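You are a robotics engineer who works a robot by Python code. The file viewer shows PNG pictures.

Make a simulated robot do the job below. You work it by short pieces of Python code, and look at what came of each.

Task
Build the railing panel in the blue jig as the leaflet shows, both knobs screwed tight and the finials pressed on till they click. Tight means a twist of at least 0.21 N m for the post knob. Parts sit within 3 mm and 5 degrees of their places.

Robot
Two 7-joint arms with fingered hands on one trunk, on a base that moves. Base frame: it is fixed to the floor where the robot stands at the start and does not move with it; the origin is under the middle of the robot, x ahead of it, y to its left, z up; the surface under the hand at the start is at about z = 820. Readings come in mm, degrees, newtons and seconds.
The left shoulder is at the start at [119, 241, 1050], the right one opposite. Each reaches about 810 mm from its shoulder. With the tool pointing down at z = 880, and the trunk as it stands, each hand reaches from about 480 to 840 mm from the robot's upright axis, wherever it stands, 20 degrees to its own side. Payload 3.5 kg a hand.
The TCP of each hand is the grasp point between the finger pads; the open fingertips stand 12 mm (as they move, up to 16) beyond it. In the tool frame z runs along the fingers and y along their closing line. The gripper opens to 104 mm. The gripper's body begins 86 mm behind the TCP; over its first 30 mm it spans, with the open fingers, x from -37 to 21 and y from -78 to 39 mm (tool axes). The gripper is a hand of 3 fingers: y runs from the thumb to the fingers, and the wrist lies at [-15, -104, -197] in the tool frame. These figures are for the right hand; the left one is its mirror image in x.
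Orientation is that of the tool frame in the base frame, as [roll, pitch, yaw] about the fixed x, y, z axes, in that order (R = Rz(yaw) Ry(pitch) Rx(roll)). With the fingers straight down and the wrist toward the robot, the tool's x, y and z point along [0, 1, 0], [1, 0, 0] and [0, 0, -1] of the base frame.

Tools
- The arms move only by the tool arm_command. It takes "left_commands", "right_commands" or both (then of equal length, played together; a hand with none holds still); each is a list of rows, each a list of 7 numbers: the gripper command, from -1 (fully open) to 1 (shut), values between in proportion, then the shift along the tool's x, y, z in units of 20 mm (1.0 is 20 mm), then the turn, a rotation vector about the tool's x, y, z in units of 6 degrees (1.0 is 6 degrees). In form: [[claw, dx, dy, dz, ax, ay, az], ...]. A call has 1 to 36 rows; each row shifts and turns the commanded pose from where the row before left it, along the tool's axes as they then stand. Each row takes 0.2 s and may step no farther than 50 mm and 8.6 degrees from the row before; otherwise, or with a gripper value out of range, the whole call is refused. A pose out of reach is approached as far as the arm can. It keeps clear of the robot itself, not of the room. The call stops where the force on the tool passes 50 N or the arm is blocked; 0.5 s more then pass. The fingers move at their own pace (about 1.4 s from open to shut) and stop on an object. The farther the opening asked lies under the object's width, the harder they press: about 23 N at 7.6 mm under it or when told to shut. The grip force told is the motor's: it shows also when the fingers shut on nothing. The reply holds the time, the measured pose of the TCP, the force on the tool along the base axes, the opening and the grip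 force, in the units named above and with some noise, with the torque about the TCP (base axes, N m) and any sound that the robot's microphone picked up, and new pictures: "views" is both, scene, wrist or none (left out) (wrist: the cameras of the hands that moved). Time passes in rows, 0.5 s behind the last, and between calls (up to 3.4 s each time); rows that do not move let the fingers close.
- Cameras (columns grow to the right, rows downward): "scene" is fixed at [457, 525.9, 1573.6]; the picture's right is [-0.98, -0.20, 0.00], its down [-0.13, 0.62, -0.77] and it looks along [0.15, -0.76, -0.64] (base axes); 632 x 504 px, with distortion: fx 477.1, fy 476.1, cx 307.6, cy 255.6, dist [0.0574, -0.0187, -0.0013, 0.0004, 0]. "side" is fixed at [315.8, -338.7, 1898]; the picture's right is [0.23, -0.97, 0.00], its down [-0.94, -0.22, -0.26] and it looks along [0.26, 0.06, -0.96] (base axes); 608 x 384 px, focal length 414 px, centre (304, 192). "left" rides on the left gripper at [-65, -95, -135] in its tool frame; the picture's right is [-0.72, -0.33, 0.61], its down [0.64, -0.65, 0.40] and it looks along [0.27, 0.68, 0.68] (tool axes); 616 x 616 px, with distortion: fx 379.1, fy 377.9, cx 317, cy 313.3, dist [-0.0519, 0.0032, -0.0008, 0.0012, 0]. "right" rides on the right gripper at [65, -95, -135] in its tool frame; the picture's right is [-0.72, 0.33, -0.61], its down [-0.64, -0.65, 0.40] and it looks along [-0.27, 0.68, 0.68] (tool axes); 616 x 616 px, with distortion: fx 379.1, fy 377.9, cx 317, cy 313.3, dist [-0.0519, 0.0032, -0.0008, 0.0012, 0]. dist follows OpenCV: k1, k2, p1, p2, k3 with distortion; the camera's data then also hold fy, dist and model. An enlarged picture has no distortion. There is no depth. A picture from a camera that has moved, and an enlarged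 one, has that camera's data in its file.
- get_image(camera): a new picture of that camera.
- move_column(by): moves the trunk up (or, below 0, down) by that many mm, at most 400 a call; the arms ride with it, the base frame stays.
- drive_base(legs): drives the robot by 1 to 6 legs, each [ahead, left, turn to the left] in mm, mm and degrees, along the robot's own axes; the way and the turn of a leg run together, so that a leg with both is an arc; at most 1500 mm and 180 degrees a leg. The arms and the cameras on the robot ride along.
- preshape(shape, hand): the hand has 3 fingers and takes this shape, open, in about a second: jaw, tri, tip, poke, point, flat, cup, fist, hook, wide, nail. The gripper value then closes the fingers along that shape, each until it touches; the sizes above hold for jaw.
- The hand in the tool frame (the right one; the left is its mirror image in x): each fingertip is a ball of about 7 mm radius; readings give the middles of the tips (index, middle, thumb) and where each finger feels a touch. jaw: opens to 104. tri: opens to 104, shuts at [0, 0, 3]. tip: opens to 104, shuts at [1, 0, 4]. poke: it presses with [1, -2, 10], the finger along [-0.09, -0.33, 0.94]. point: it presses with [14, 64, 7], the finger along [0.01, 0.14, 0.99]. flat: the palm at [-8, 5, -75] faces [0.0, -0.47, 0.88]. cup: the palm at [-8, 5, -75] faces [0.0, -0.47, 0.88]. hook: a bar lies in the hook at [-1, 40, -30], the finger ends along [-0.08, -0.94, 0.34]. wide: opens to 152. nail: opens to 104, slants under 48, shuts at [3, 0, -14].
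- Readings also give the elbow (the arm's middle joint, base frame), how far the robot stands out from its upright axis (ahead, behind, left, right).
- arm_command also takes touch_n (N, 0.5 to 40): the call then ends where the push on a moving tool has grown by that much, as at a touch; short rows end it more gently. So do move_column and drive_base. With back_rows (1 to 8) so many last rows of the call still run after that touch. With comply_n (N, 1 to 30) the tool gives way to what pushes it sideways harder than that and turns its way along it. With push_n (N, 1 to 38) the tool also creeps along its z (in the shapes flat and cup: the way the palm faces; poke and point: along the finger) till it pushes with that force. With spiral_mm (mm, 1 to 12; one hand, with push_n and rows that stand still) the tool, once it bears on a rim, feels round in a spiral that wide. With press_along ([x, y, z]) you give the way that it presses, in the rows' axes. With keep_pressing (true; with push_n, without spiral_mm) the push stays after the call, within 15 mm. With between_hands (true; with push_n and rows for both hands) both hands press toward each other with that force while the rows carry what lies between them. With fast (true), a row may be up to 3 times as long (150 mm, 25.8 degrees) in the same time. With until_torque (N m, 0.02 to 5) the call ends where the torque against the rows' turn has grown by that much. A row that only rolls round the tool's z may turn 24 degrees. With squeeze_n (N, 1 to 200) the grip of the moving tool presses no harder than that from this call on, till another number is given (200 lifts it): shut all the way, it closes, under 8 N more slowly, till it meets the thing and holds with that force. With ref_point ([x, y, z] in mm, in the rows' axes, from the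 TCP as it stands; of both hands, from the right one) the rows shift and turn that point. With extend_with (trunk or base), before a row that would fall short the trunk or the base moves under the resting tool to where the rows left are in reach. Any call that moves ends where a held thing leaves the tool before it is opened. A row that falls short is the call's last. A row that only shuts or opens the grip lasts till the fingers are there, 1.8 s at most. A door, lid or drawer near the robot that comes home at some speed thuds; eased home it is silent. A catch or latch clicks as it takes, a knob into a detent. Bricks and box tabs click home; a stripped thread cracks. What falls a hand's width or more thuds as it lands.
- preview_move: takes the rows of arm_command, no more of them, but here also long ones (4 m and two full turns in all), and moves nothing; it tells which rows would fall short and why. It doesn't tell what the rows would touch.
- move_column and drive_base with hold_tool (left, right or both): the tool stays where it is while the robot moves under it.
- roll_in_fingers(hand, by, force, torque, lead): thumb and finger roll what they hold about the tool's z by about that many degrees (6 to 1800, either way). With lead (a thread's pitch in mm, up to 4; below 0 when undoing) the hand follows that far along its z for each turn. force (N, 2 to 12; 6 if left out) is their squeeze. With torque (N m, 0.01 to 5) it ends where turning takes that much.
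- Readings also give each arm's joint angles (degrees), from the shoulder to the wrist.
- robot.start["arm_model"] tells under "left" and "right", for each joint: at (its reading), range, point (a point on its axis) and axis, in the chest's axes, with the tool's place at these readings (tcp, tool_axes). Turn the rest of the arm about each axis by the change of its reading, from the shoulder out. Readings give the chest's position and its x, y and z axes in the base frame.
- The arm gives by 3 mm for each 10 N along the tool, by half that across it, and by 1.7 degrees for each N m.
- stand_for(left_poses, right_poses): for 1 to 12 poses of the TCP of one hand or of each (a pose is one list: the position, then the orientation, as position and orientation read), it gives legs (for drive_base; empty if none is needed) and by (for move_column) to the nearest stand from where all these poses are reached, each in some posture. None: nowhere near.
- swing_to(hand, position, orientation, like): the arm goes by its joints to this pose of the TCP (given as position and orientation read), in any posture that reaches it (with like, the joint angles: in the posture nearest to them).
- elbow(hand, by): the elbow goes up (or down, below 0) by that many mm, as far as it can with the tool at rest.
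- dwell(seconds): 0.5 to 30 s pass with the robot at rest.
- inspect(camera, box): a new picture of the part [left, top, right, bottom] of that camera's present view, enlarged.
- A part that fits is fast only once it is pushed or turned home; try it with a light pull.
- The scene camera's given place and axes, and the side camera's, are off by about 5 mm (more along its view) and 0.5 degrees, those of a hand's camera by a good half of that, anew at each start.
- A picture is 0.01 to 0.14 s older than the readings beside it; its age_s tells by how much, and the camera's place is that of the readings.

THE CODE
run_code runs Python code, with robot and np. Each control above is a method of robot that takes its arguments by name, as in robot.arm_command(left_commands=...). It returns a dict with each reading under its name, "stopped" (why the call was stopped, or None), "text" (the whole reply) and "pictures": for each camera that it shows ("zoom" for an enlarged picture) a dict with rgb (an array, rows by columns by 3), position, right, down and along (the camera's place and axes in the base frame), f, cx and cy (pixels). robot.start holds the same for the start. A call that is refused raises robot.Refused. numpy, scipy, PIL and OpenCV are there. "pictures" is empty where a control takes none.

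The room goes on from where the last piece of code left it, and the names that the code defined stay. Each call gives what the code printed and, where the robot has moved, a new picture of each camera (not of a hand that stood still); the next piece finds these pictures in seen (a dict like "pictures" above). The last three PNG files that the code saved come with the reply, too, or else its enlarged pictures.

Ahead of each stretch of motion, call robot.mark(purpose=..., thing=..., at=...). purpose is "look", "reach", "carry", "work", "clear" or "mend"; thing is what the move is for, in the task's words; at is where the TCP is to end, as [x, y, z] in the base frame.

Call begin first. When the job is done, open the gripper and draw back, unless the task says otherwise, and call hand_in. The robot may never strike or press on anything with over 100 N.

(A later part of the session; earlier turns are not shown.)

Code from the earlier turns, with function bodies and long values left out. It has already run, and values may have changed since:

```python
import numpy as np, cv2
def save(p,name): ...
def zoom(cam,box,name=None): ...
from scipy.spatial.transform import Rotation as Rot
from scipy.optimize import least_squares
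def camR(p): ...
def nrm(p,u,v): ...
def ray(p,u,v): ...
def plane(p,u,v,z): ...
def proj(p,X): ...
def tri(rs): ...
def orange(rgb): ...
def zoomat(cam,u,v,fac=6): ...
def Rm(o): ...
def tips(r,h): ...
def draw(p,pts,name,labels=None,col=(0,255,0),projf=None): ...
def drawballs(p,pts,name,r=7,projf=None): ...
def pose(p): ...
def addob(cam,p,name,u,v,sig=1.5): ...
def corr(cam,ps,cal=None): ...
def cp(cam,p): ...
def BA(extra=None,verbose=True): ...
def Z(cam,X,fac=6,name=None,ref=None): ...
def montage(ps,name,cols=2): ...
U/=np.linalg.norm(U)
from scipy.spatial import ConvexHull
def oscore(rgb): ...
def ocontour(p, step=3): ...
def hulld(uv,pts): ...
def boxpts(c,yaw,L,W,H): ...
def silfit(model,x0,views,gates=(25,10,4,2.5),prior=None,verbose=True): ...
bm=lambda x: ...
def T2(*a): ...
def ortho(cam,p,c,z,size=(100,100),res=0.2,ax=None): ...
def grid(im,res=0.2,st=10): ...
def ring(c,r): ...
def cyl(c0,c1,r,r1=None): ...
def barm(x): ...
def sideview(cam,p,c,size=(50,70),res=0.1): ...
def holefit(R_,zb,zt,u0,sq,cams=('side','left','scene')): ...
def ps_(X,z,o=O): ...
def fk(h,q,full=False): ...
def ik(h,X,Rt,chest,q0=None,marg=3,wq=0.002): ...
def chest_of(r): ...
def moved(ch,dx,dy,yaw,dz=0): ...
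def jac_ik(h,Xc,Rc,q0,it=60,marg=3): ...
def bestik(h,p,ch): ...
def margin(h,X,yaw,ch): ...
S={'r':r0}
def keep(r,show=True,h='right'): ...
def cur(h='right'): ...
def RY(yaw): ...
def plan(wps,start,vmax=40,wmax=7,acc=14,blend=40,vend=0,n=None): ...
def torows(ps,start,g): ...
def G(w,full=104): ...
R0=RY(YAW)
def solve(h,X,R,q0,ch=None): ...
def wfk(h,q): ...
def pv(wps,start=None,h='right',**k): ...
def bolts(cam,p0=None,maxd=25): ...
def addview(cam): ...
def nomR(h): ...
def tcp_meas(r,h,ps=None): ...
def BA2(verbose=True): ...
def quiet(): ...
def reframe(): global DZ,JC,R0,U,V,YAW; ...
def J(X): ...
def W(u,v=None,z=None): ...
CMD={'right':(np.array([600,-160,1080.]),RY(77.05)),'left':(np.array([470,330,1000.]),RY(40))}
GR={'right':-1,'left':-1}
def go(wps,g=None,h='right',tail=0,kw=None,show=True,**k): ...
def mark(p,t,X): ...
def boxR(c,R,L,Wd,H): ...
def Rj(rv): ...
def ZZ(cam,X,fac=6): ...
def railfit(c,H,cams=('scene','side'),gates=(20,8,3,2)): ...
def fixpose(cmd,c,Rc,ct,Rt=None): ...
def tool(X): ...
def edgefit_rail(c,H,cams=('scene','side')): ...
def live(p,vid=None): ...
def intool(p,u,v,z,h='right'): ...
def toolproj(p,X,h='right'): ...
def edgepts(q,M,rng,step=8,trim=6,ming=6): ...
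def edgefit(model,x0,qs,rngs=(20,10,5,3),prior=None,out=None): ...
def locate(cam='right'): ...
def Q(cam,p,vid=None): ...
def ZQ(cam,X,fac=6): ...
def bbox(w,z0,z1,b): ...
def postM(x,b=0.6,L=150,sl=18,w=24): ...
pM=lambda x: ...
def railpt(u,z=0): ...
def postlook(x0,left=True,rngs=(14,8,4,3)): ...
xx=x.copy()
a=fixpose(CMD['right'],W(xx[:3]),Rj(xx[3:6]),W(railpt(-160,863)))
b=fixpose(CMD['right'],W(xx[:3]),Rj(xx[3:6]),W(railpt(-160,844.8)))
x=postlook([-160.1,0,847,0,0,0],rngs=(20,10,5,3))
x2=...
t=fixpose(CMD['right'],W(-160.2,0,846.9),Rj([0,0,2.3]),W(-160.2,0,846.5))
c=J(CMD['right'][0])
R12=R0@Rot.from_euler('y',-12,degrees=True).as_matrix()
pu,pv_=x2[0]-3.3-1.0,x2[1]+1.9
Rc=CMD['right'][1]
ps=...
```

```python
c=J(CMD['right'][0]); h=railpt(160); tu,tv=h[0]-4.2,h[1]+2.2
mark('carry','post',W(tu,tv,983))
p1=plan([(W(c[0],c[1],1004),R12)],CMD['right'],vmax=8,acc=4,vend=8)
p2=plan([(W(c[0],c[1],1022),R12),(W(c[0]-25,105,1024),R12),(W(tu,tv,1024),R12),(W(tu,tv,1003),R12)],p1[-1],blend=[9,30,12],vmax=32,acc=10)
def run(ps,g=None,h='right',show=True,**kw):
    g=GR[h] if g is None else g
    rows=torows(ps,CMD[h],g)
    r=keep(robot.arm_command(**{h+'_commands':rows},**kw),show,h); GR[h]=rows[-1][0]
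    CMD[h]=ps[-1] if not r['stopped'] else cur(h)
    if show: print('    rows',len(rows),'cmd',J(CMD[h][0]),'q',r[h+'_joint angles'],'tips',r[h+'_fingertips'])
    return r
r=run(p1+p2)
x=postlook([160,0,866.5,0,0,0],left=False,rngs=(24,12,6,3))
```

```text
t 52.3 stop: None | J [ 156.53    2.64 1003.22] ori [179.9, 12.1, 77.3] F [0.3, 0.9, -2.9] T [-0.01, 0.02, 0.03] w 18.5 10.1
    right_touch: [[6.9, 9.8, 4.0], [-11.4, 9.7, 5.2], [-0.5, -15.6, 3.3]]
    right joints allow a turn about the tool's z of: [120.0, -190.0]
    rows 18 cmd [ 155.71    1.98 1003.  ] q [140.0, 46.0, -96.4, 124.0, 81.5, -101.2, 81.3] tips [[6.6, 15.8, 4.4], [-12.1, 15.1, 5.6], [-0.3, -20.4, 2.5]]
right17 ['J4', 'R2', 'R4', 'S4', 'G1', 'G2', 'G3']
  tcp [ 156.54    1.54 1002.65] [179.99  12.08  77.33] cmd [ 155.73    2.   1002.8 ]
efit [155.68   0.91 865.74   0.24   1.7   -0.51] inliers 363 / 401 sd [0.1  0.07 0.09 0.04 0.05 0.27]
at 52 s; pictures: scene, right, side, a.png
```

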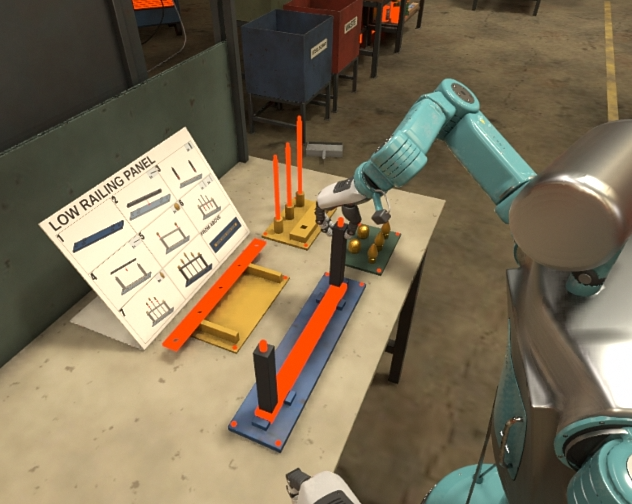

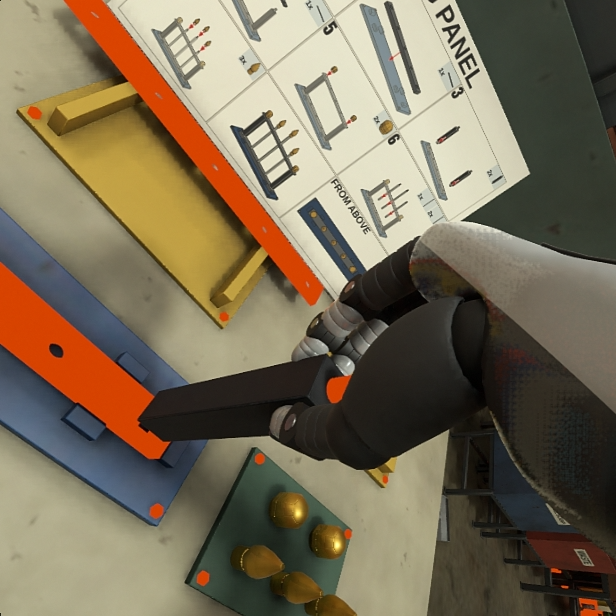

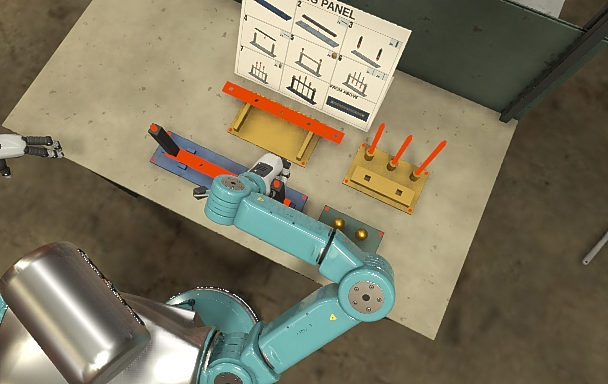

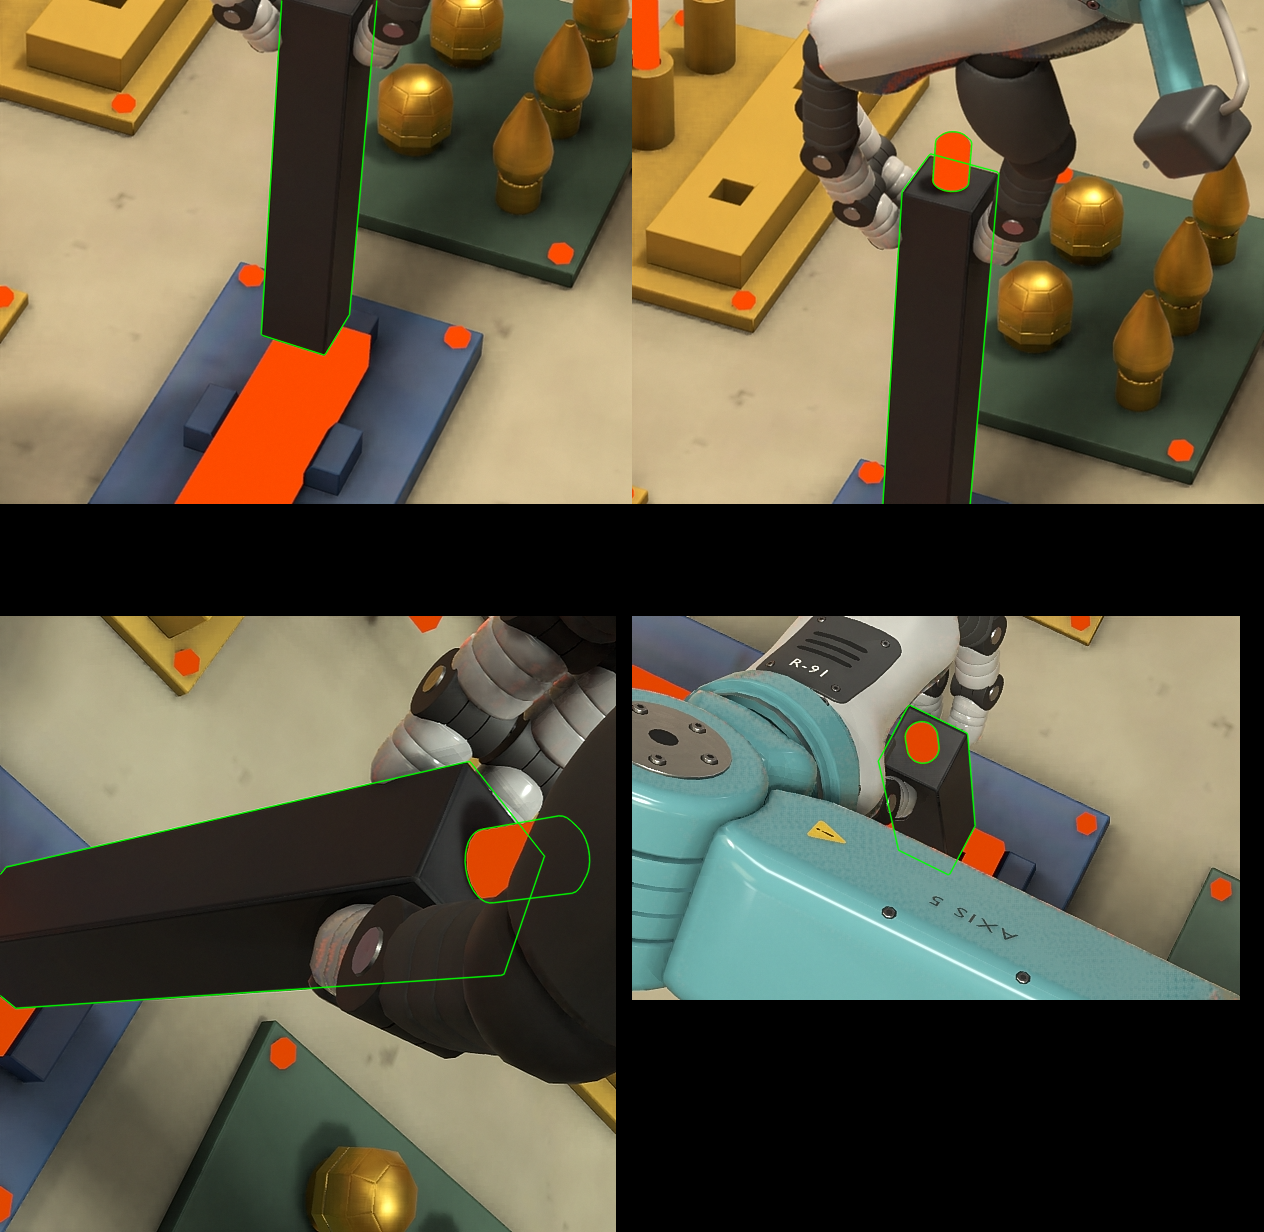

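```python
qs=[ZQ('scene',W(158,0,890),6),ZQ('scene',W(158,0,985),6),Q('right',zoom('right',[120,370,240,490])),Q('right',zoom('right',[230,330,370,470])),ZQ('side',W(160,0,930),6)]
x=edgefit(pM,x,qs,rngs=(8,5,3))
a=fixpose(CMD['right'],W(x[:3]),Rj(x[3:6]),W(railpt(160,864.5))); b=fixpose(CMD['right'],W(x[:3]),Rj(x[3:6]),W(railpt(160,844.8)))
mark('carry','post',b[0])
ps=plan([a],CMD['right'],wmax=1,vmax=3,acc=3); ps+=plan([b],a,vmax=3,acc=2)
r=run(ps,touch_n=7)
x=postlook([160,0,847,0,0,0],left=False,rngs=(20,10,5,3))
```

```text
efit [155.73   0.85 865.33   0.24   1.65  -0.41] inliers 433 / 519 sd [0.04 0.04 0.07 0.02 0.02 0.16]
t 54.8 stop: None | J [156.86   1.7  983.32] ori [-179.9, 13.6, 77.5] F [-0.3, 0.5, 1.1] T [-0.04, 0.02, -0.04] w 19.0 10.4
    right_touch: [[5.8, 10.2, 4.8], [-11.6, 10.3, 3.5], [0.5, -14.8, 3.2]]
    right joints allow a turn about the tool's z of: [120.0, -220.0]
    rows 11 cmd [155.94   1.49 982.2 ] q [137.9, 45.4, -97.8, 125.4, 79.3, -101.2, 82.8] tips [[6.6, 15.8, 4.4], [-12.3, 14.1, 4.4], [-0.3, -20.4, 2.5]]
right18 ['J4', 'R2', 'R4', 'S4', 'G1', 'G2', 'G3']
  tcp [157.03   1.27 983.48] [-179.82   13.6    77.44] cmd [155.96   1.54 982.16]
efit [159.72  -0.02 847.12  -0.03   0.16  -0.53] inliers 358 / 399 sd [0.1  0.07 0.1  0.04 0.05 0.3 ]
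at 55 s; pictures: scene, right, side, a.png
```

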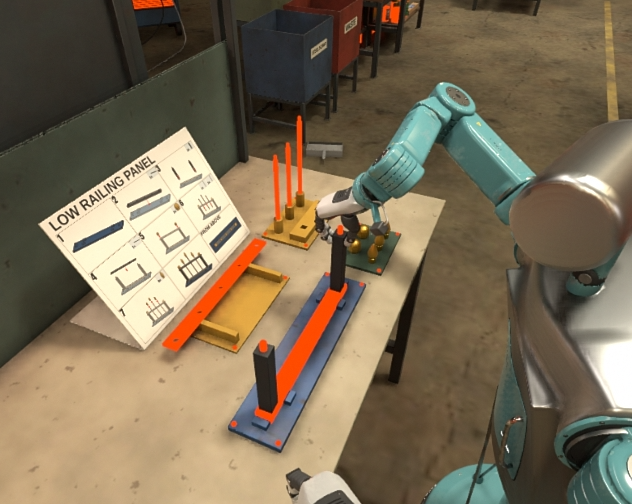

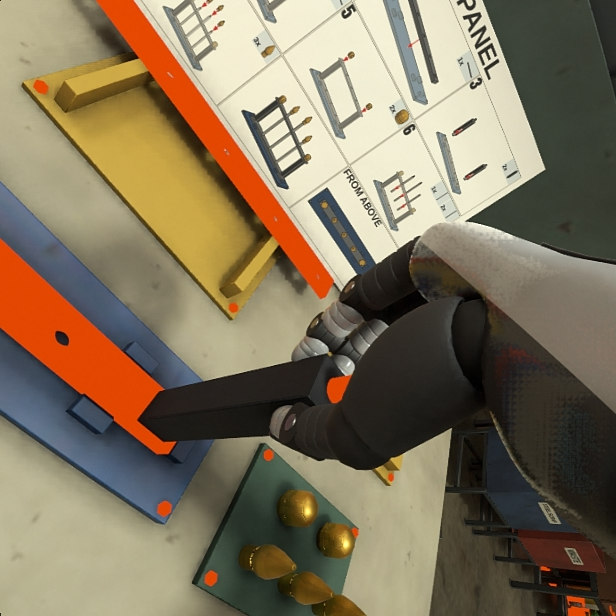

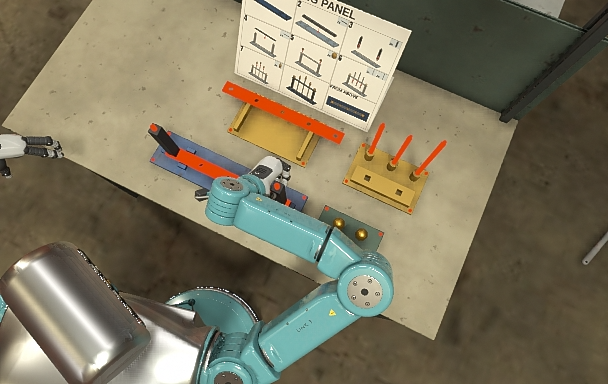

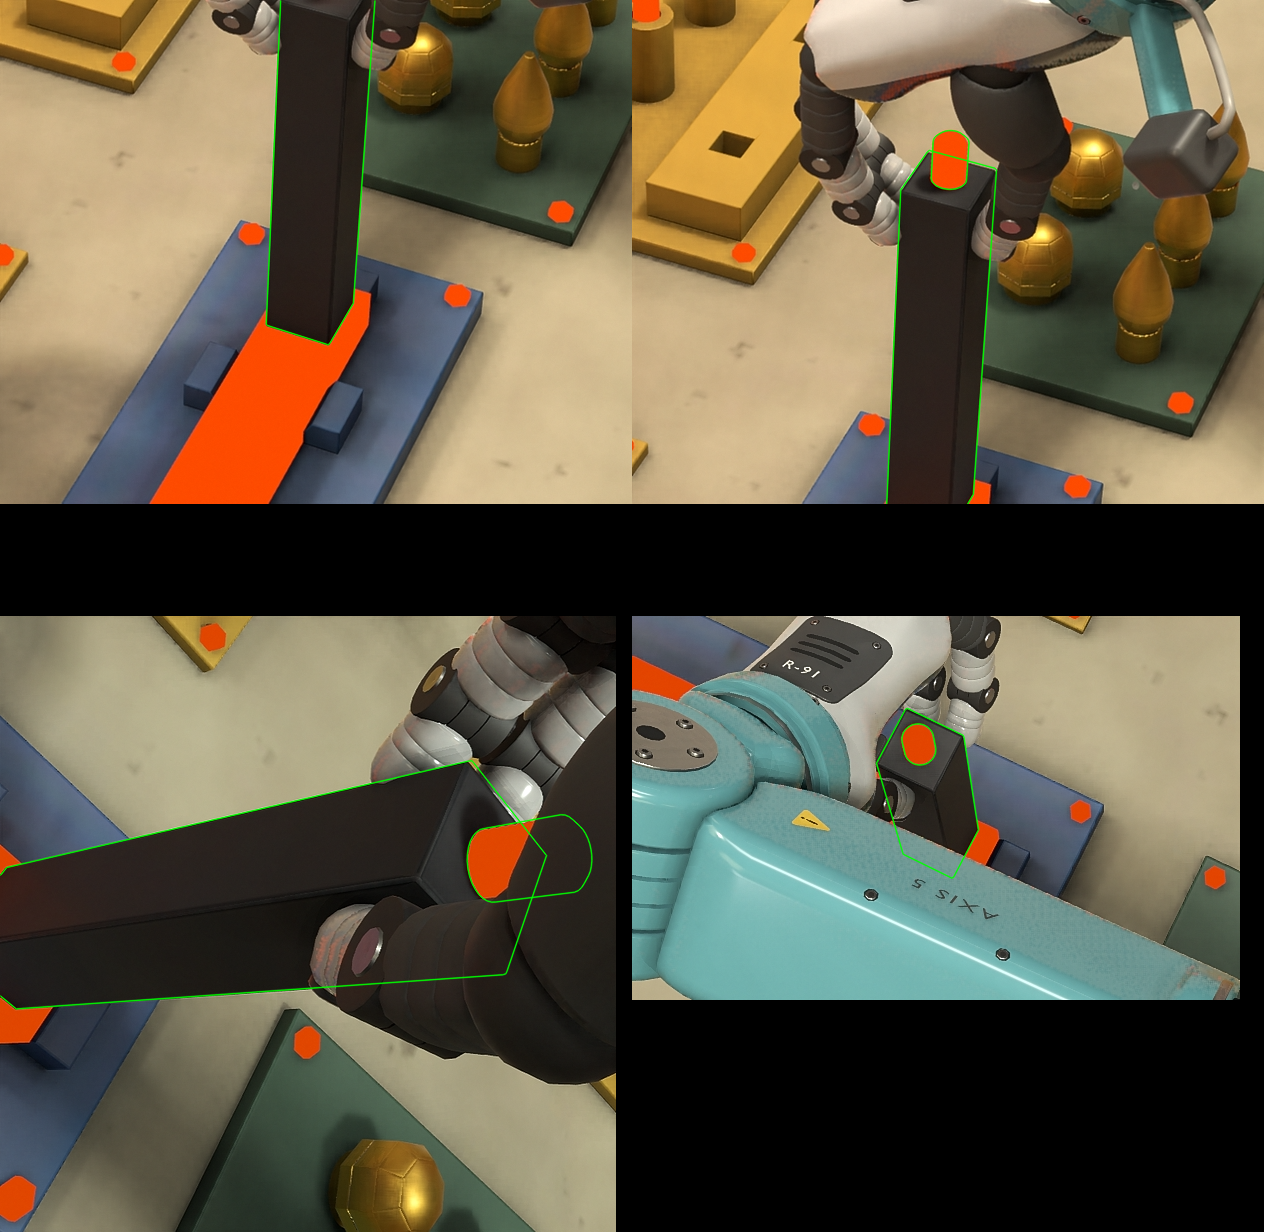

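```python
def simpath(ps,q0=None,h='right'):
    q=np.array(q0 if q0 is not None else S['r'][h+'_joint angles'],float); out=[]
    for p,R in ps:
        q,e=solve(h,p,R,q); out.append((q.copy(),e))
    return out
def segd(a,b,X):
    t=np.clip((X-a)@(b-a)/((b-a)@(b-a)),0,1); return np.linalg.norm(a+t*(b-a)-X)
o=simpath(plan([(W(48.85,152.3,950),R0),(W(48.85,152.3,892),R0)],(np.array([600,-160,1080.]),R0)),[127.2,34.4,-71.9,102.8,76.4,-108.9,75.1]); print('test',o[-1][0].round())
TRf=silfit(lambda x:boxR(W(x[:3]),Rj([0,0,x[3]]),360,32,8),[50,228.4,852.5,0],[(cam,ZZ(cam,W(50+u,228,852))) for cam in('scene','side') for u in(-165,0,165)]+[('right',Q('right',zoom('right',[80,0,340,320])))][:0],gates=(5,3,1.5))
c=J(CMD['right'][0]); Rc=CMD['right'][1]; gu,gv=TRf[0]-0.4,TRf[1]+1.6
wps=[(W(c[0],c[1],1045),Rc),(W(120,110,1030),R0),(W(gu,gv,935),R0),(W(gu,gv,856.3),R0)]
ps=plan(wps,CMD['right'],blend=[14,60,40],vmax=40,acc=10)
for (q,e),p in list(zip(simpath(ps),ps))[::2]:
    x_,R_,pts=wfk('right',q); print(J(p[0]).round(),q.round(),round(e),'elbow',J(pts[3]).round(),'wrist',J(pts[5]).round(),'d',round(segd(pts[3],pts[5],W(160,0,1013))))
print(robot.preview_move(right_commands=torows(ps,CMD['right'],0))['text'].split('\n')[0]); quiet()
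```

```text
test [107.  30. -84.  90.  56. -85.  72.]
fit [ 50.18 228.27 852.08   0.02] rms 0.23 [218, 328, 204, 240, 397, 239]
[156.   2. 987.] [ 138.   45.  -97.  125.   80. -101.   82.] 0 elbow [ 404. -122. 1170.] wrist [ 125. -102. 1183.] d 198
[ 156.    2. 1025.] [ 142.   44.  -95.  121.   84. -104.   79.] 0 elbow [ 401. -128. 1185.] wrist [ 125. -102. 1220.] d 228
[ 139.   53. 1038.] [139.  43. -94. 109.  81. -97.  72.] 0 elbow [ 395. -120. 1178.] wrist [ 130.  -51. 1236.] d 222
[ 112.  120. 1017.] [133.  39. -95.  96.  77. -87.  68.] 0 elbow [ 373. -101. 1159.] wrist [ 124.   15. 1215.] d 190
[ 82. 176. 978.] [126.  31. -97.  82.  73. -79.  65.] 0 elbow [ 331.  -78. 1139.] wrist [  97.   71. 1175.] d 151
[ 54. 223. 929.] [119.  22. -99.  65.  71. -72.  60.] 0 elbow [ 281.  -63. 1111.] wrist [  69.  119. 1126.] d 110
[ 50. 230. 876.] [ 114.   21. -101.   64.   68.  -67.   63.] 0 elbow [ 276.  -58. 1085.] wrist [  65.  125. 1073.] d 74
[ 50. 230. 856.] [ 113.   21. -101.   64.   66.  -65.   64.] 0 elbow [ 276.  -57. 1076.] wrist [  65.  125. 1053.] d 62
every row is in reach
at 55 s; pictures: scene, side, q.png
```

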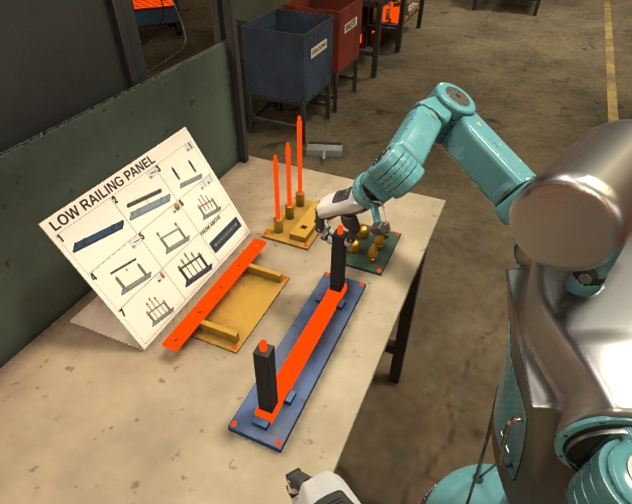

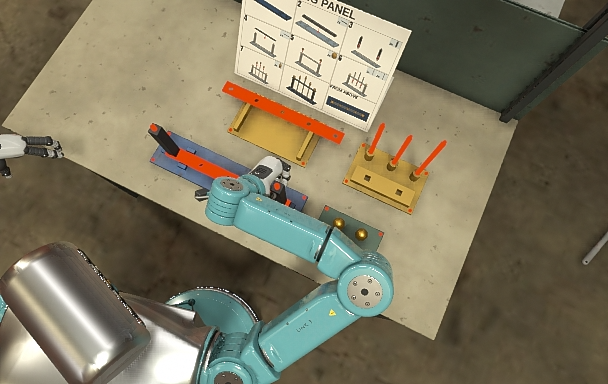

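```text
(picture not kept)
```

```python
mark('clear','post',W(c[0],c[1],1040))
r=go([],g=G(50),tail=1,show=False)
mark('reach','top rail',W(gu,gv,856.3))
wps=[(W(c[0],c[1],1045),Rc),(W(120,110,1030),R0),(W(gu,gv,940),R0),(W(gu,gv,885),R0)]
r=go(wps,blend=[14,60,35],vmax=40,acc=10)
locate()
x_,R_,pts=wfk('right',r['right_joint angles']); print('elbow',J(pts[3]).round(),J(r['right_elbow']),'wrist',J(pts[5]).round(),'d',round(segd(pts[3],pts[5],W(160,0,1013))))
montage([ZZ('scene',W(160,0,1030),4),ZZ('side',W(160,0,1030),4)],'a.png')
```

```text
t 59.7 stop: None | J [ 49.1  231.43 884.68] ori [-179.9, 0.1, 77.3] F [0.5, 0.0, 0.7] T [-0.02, -0.02, -0.02] w 47.7 0.0
    right joints allow a turn about the tool's z of: [40.0, -70.0]
    rows 14 cmd [ 49.78 229.87 885.  ] q [114.6, 21.2, -99.1, 63.6, 67.9, -68.0, 61.1] tips [[6.2, 32.2, 4.0], [-10.2, 30.9, 3.8], [0.1, -32.7, 3.8]]
right19 ['S1']
  tcp [ 51.12 230.08 884.99] [-179.87    0.14   77.38] cmd [ 49.86 229.87 885.02]
elbow [ 275.  -58. 1087.] [ 274.14  -60.68 1087.19] wrist [  65.  127. 1082.] d 78
at 60 s; pictures: scene, right, side, a.png
```

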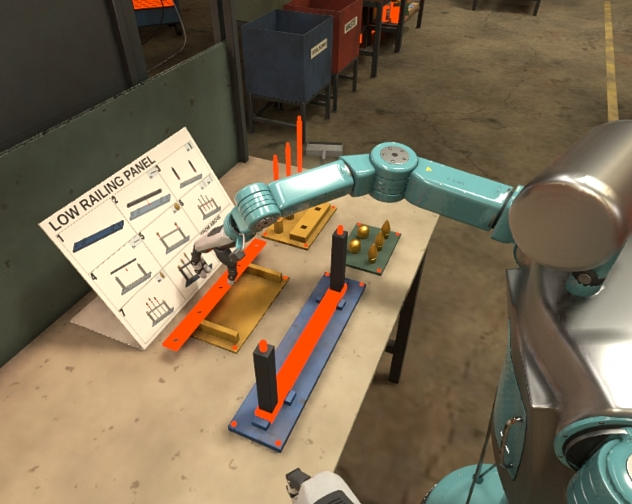

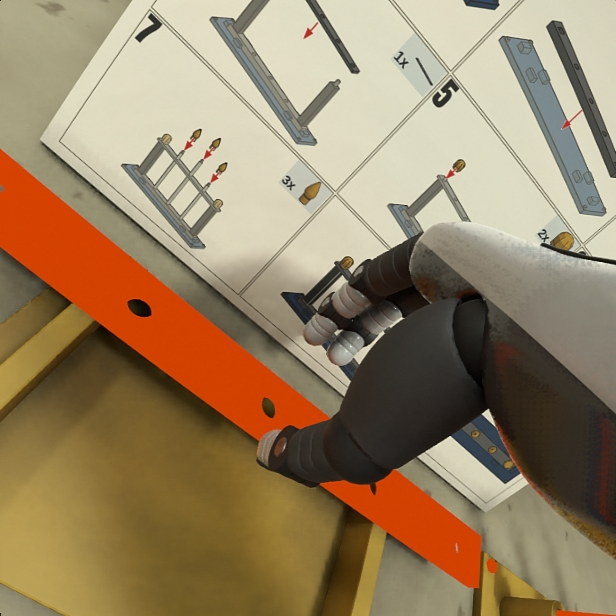

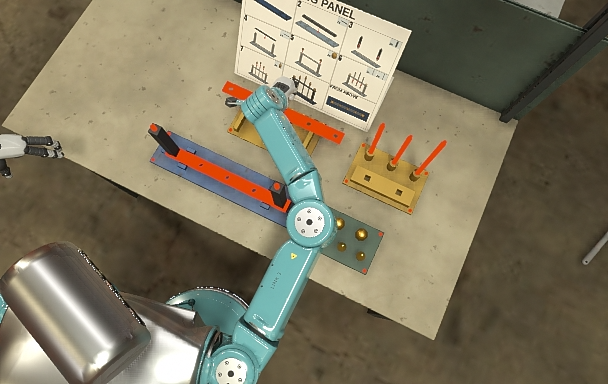

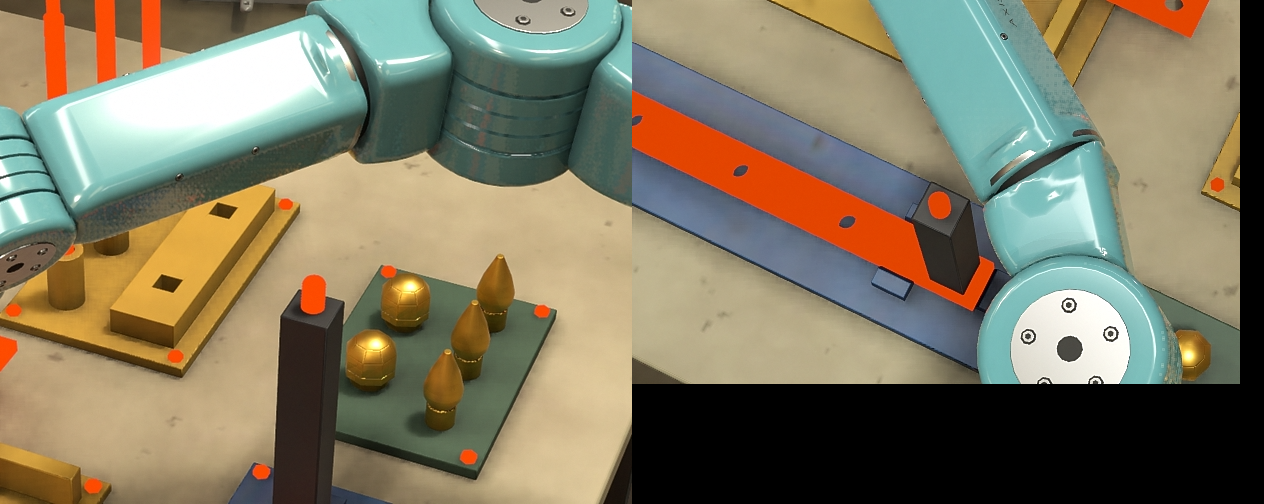

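```python
pc=zoom('right',[228,367,308,447]); m=~orange(pc['rgb']); k,lab,st,cen=cv2.connectedComponentsWithStats(m.astype(np.uint8))
i=min(range(1,k),key=lambda i:np.linalg.norm(cen[i]-308)); ht=intool(pc,*cen[i],885-852.1); print('hole in tool',ht)
# wanted: hole at tool x=+0.5, y=-1.5
c=J(CMD['right'][0]); gu=c[0]-(ht[0]-0.5); gv=c[1]+(ht[1]+1.5); print(gu,gv)
mark('reach','top rail',W(gu,gv,856))
r=go([(W(gu,gv,856),R0)],acc=7)
if not r['stopped']: r=go([],g=1,tail=1,kw=dict(squeeze_n=18))
```

```text
hole in tool [ 0.62 -1.95 32.9 ]
49.73566327795985 229.42323521779556
t 60.9 stop: None | J [ 49.42 229.01 855.09] ori [-179.9, 0.2, 77.3] F [-1.2, -0.3, -0.4] T [0.02, -0.04, -0.02] w 47.7 0.0
    right joints allow a turn about the tool's z of: [50.0, -70.0]
    rows 4 cmd [ 49.74 229.42 856.  ] q [113.1, 21.4, -101.9, 64.7, 66.9, -65.0, 63.8] tips [[6.2, 32.2, 4.0], [-10.2, 30.9, 3.8], [0.1, -32.7, 3.8]]
t 62.8 stop: None | J [ 50.89 228.43 855.89] ori [-180.0, 0.1, 77.2] F [-0.6, 0.3, 0.5] T [0.01, -0.05, -0.04] w 23.5 18.3
    left_mean force: [0.05, 0.06, 0.11]
    right_mean force: [0.06, 0.01, 0.13]
    right_touch: [[6.7, 13.6, 4.6], [-10.3, 13.6, 3.5], [-0.2, -18.3, 3.1]]
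    right joints allow a turn about the tool's z of: [50.0, -70.0]
    rows 1 cmd [ 49.74 229.42 856.  ] q [113.1, 21.5, -101.9, 64.7, 66.8, -65.0, 63.8] tips [[7.4, 18.2, 4.1], [-10.4, 18.3, 3.8], [0.8, -23.2, 3.0]]
at 63 s; pictures: scene, right, side, 448_zoom.png
```

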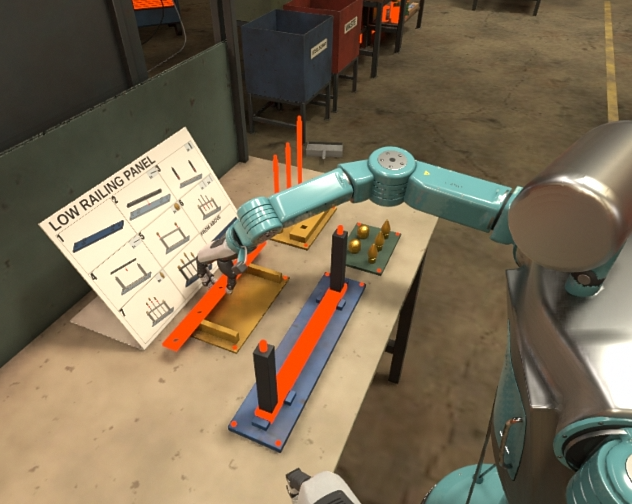

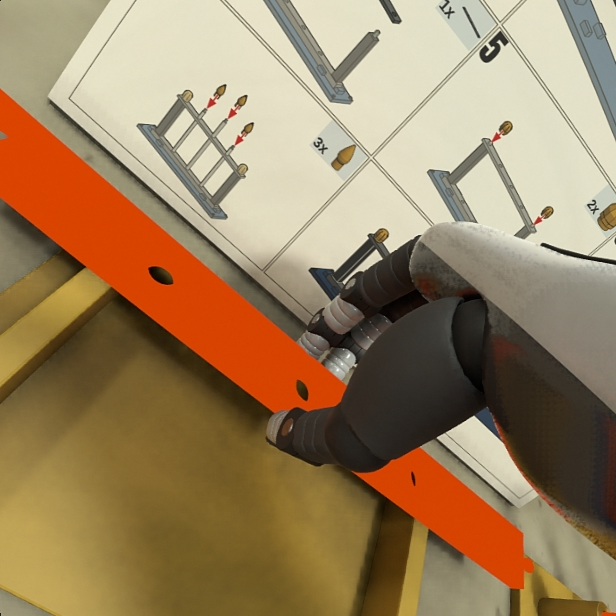

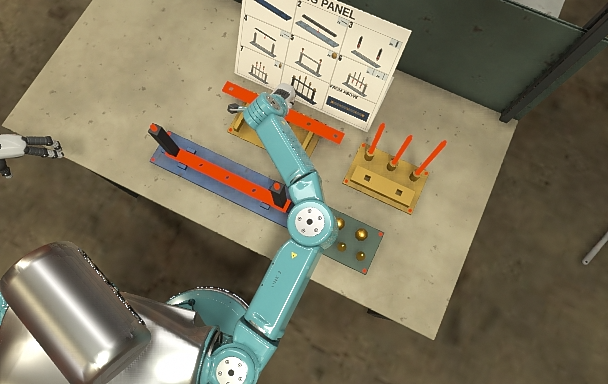

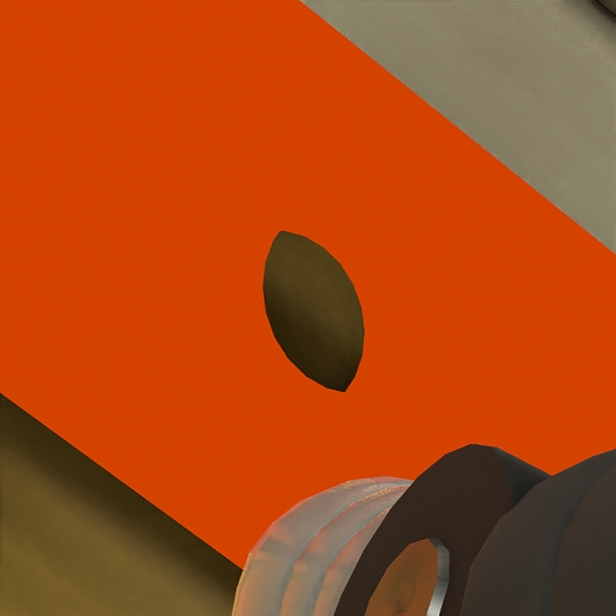

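```python
mark('carry','top rail',W(0,2,1005))
r=go([(W(gu,gv-3,890),R0)],vmax=14,acc=5,vend=8)
x,vs=railfit([50,225,886],8)
quiet()
```

```text
t 63.9 stop: None | J [ 49.41 226.35 888.39] ori [-179.9, 0.3, 77.3] F [0.0, 0.0, -6.8] T [0.0, 0.0, 0.0] w 22.3 18.1
    right_touch: [[7.1, 12.8, 4.2], [-10.0, 14.2, 4.2], [0.7, -17.7, 3.1]]
    right joints allow a turn about the tool's z of: [50.0, -70.0]
    rows 4 cmd [ 49.74 226.42 890.  ] q [115.8, 21.8, -99.8, 65.3, 68.5, -68.5, 62.0] tips [[7.4, 18.2, 4.1], [-10.0, 19.5, 3.9], [0.8, -23.2, 3.0]]
fit [ 49.39 225.   884.02  -0.3    0.28   1.48] rms 0.26 [225, 108, 140, 241]
at 64 s; pictures: scene, right, side, q.png
```

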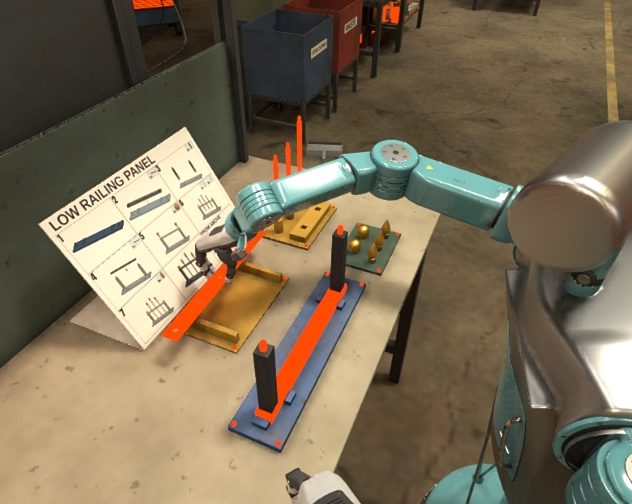

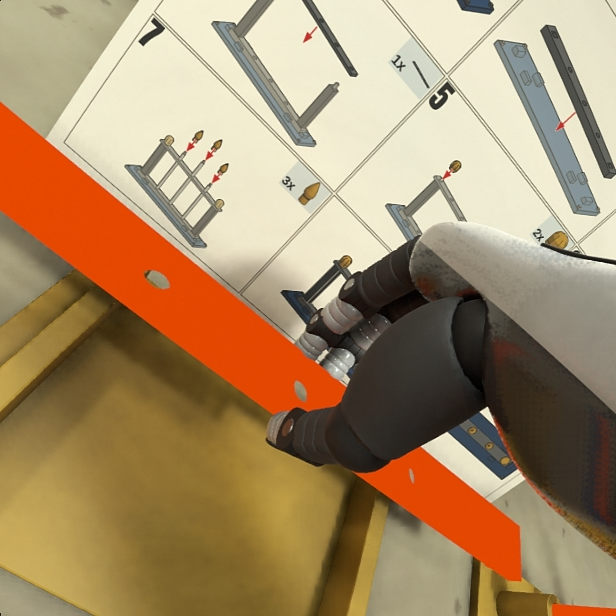

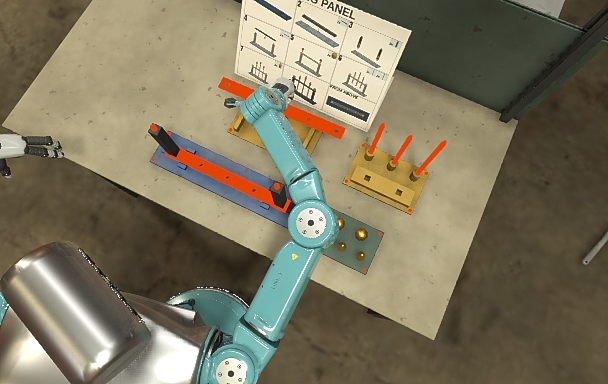

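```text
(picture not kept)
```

```python
PO={}
for u in (-160,160):
    PO[u]=edgefit(pM,[u,0,846.9,0,0,0],[ZQ('scene',W(u,0,890),6),ZQ('scene',W(u,0,975),6),ZQ('side',W(u,0,930),6)],rngs=(8,4,3))
STUD={u:J(W(PO[u][:3])+Rj(PO[u][3:6])@[0,0,166.7]) for u in PO}; print(STUD)
sm=(STUD[160]+STUD[-160])/2; sy=np.degrees(np.arctan2(*(STUD[160]-STUD[-160])[[1,0]]))
tg=lambda z,x=x,v=0: fixpose(CMD['right'],W(x[:3]),Rj(x[3:6]),W(sm[0],sm[1]+v,z),Rj([0,0,sy]))
w1=tg(1045,v=135); w1=(w1[0]+15*U,w1[1])
mark('carry','top rail',tg(1001)[0])
r=go([w1,tg(1045),tg(1026)],blend=[70,12],vmax=32,acc=7)
x,vs=railfit([0,0,1026],8)
montage([v[1] for v in vs],'a.png')
```

```text
efit [-160.22    0.05  846.91   -0.05    0.01    1.7 ] inliers 348 / 354 sd [0.08 0.06 0.1  0.03 0.04 0.28]
efit [159.63  -0.03 847.07  -0.03   0.01  -0.33] inliers 318 / 328 sd [0.12 0.06 0.1  0.03 0.06 0.24]
{-160: array([-160.18,    0.19, 1013.61]), 160: array([ 159.67,    0.04, 1013.77])}
t 67.2 stop: None | J [   0.48    2.36 1030.59] ori [179.6, 0.0, 75.8] F [-1.0, -0.4, -6.6] T [0.0, -0.01, 0.01] w 22.3 18.1
    right_touch: [[5.7, 14.1, 4.1], [-12.3, 13.2, 3.8], [1.8, -19.4, 2.7]]
    right joints allow a turn about the tool's z of: [100.0, -160.0]
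    rows 15 cmd [   0.1     1.5  1031.99] q [136.8, 22.7, -90.0, 105.5, 83.2, -97.8, 94.1] tips [[6.5, 18.5, 3.4], [-11.9, 17.2, 3.8], [2.7, -22.6, 3.2]]
fit [  -1.95   -5.47 1036.22  -13.36   -2.84   -2.49] rms 1.12 [16, 14, 13, 19]
at 67 s; pictures: scene, right, side, a.png
```

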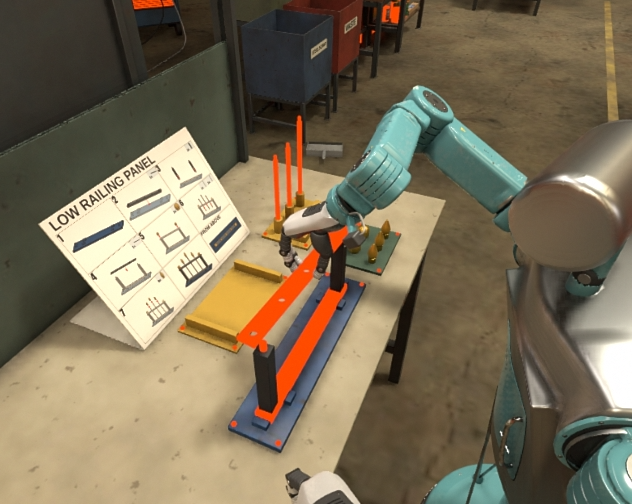

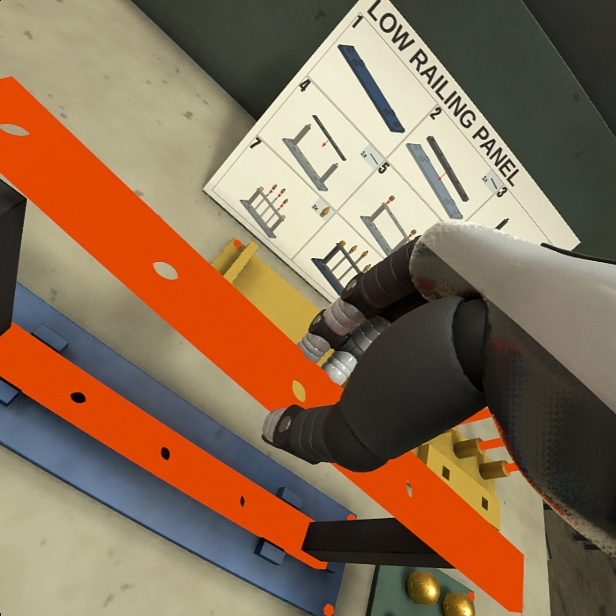

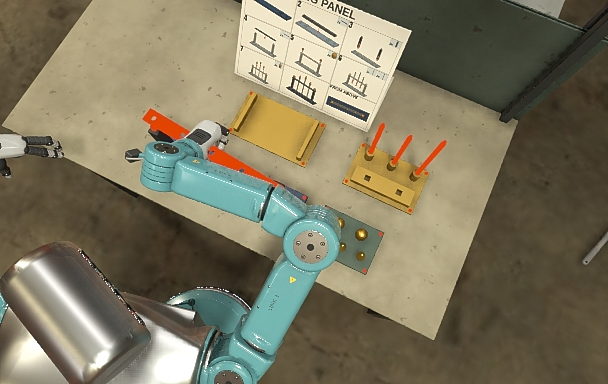

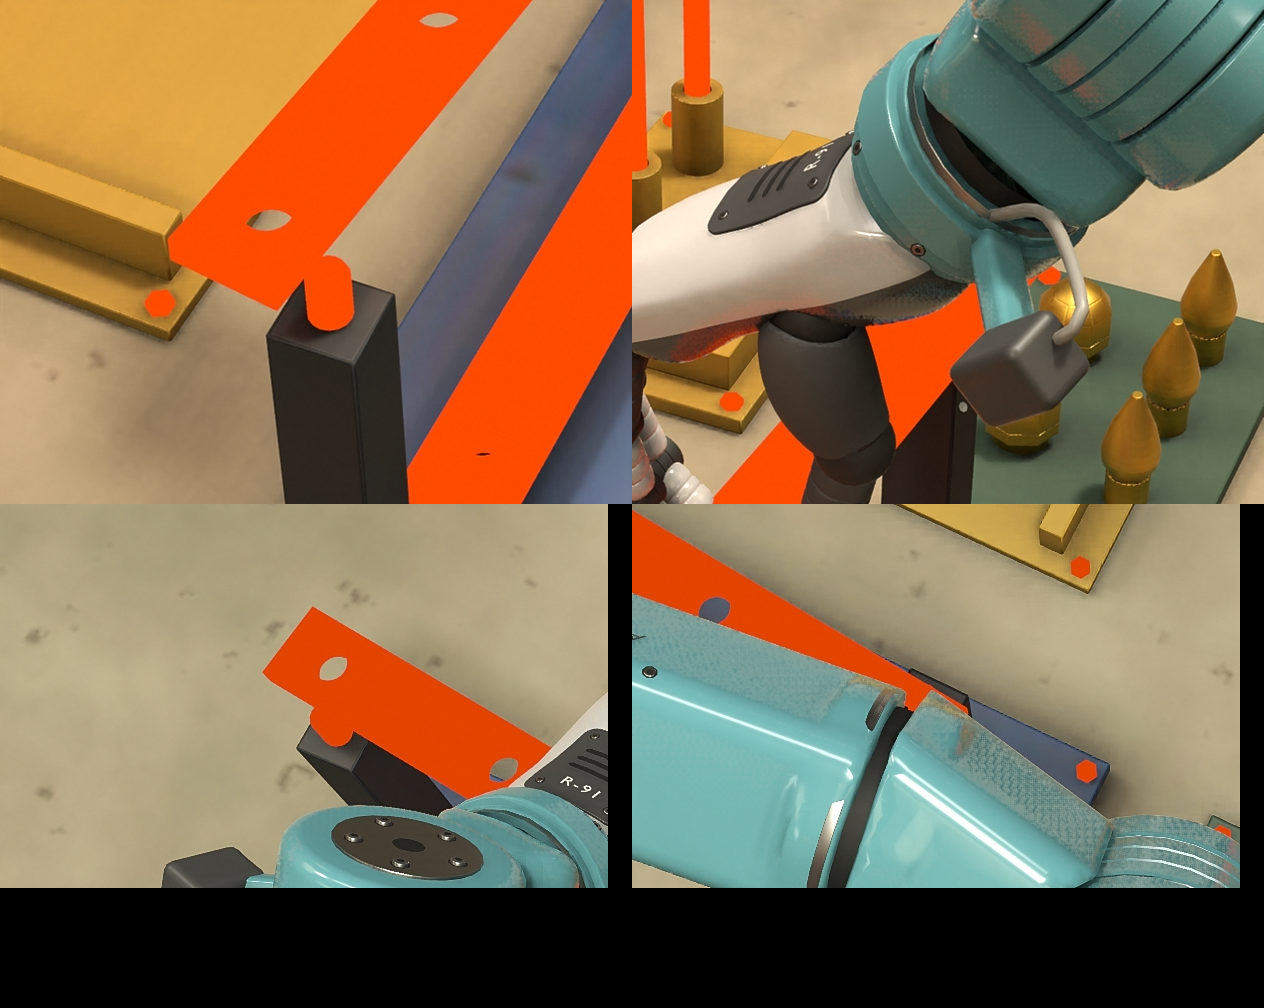

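```python
locate();locate('left')
pA=vs[0][1];pB=vs[2][1]
X,e=T2(('scene',pA,269,220),('side',pB,333,668-504));print('left hole',J(X),e)
X2,e=T2(('scene',pA,439,20),('side',pB,504,768-504));print('hole -80',J(X2),e)
def silfitq(model,x0,qs,gates=(25,10,4,2.5),prior=None,out=None):
    x=np.array(x0,float); data=[(q,ocontour(q)) for q in qs]
    def dist(x,q,pts):
        M=model(x)
        if not isinstance(M,list): M=[M]
        return np.min([hulld(proj(q,m),pts) for m in M],0)
    for g in gates:
        sel=[(q,pts[np.abs(dist(x,q,pts))<g]) for q,pts in data if len(pts)]; sel=[s for s in sel if len(s[1])>3]
        def f(x):
            r=np.concatenate([dist(x,q,pts) for q,pts in sel]); return np.concatenate([r,prior(x)]) if prior else r
        s=least_squares(f,x,loss='cauchy',f_scale=max(.8,g/6),x_scale='jac'); x=s.x
    print('sfit',x,'rms',np.sqrt(np.mean(s.fun**2)).round(2),[len(p) for q,p in sel],'sd',np.sqrt(np.diag(np.linalg.pinv(s.jac.T@s.jac))))
    if out:
        ims=[]
        for q in qs:
            im=np.ascontiguousarray(q['rgb']).copy(); M=model(x)
            for m in (M if isinstance(M,list) else [M]):
                uv=proj(q,m); P=uv[ConvexHull(uv).vertices]; cv2.polylines(im,[np.round(P*8).astype(np.int32)],True,(0,255,0),1,cv2.LINE_AA,3)
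            ims.append(im)
        montage(ims,out,2 if len(ims)<5 else 3)
    return x
a,b=J(X),J(X2); d=(b-a)/np.linalg.norm(b-a); c0=a+160*d
trM=lambda x:boxR(W(x[:3]),Rj(x[3:6]),360,32,8)
def trq(c):
    return [ZQ('scene',W(c[0]-150,c[1],c[2])),ZQ('scene',W(c[0],c[1],c[2])),ZQ('side',W(c[0]-150,c[1],c[2])),ZQ('side',W(c[0]+110,c[1],c[2])),ZQ('left',W(c[0]-150,c[1],c[2]),3.5),Q('right',zoom('right',[0,50,310,360])),Q('right',zoom('right',[330,380,565,615]))]
qs=trq([0,0,1022])
x=silfitq(trM,[*c0,0,-np.degrees(np.arcsin(d[2])),np.degrees(np.arctan2(d[1],d[0]))],qs,out='a.png')
```

```text
right20 ['G3']
  tcp [   1.98    1.73 1030.69] [179.68   0.03  75.83] cmd [   0.1     1.5  1031.99]
left21 ['J1', 'J2', 'R4', 'S1', 'S2']
  tcp [-364.53 -191.99  997.25] [-179.96    0.     39.95] cmd [-364.93 -193.48  998.99]
left hole [-160.33   15.74 1025.37] 0.1259134648819688
hole -80 [ -80.73    8.45 1025.93] 0.405817431723684
sfit [  -0.98    0.42 1026.69   -0.08   -0.38   -5.47] rms 0.54 [239, 229, 161, 151, 294, 332, 324] sd [0.07 0.02 0.02 0.06 0.01 0.01]
at 67 s; pictures: a.png
```

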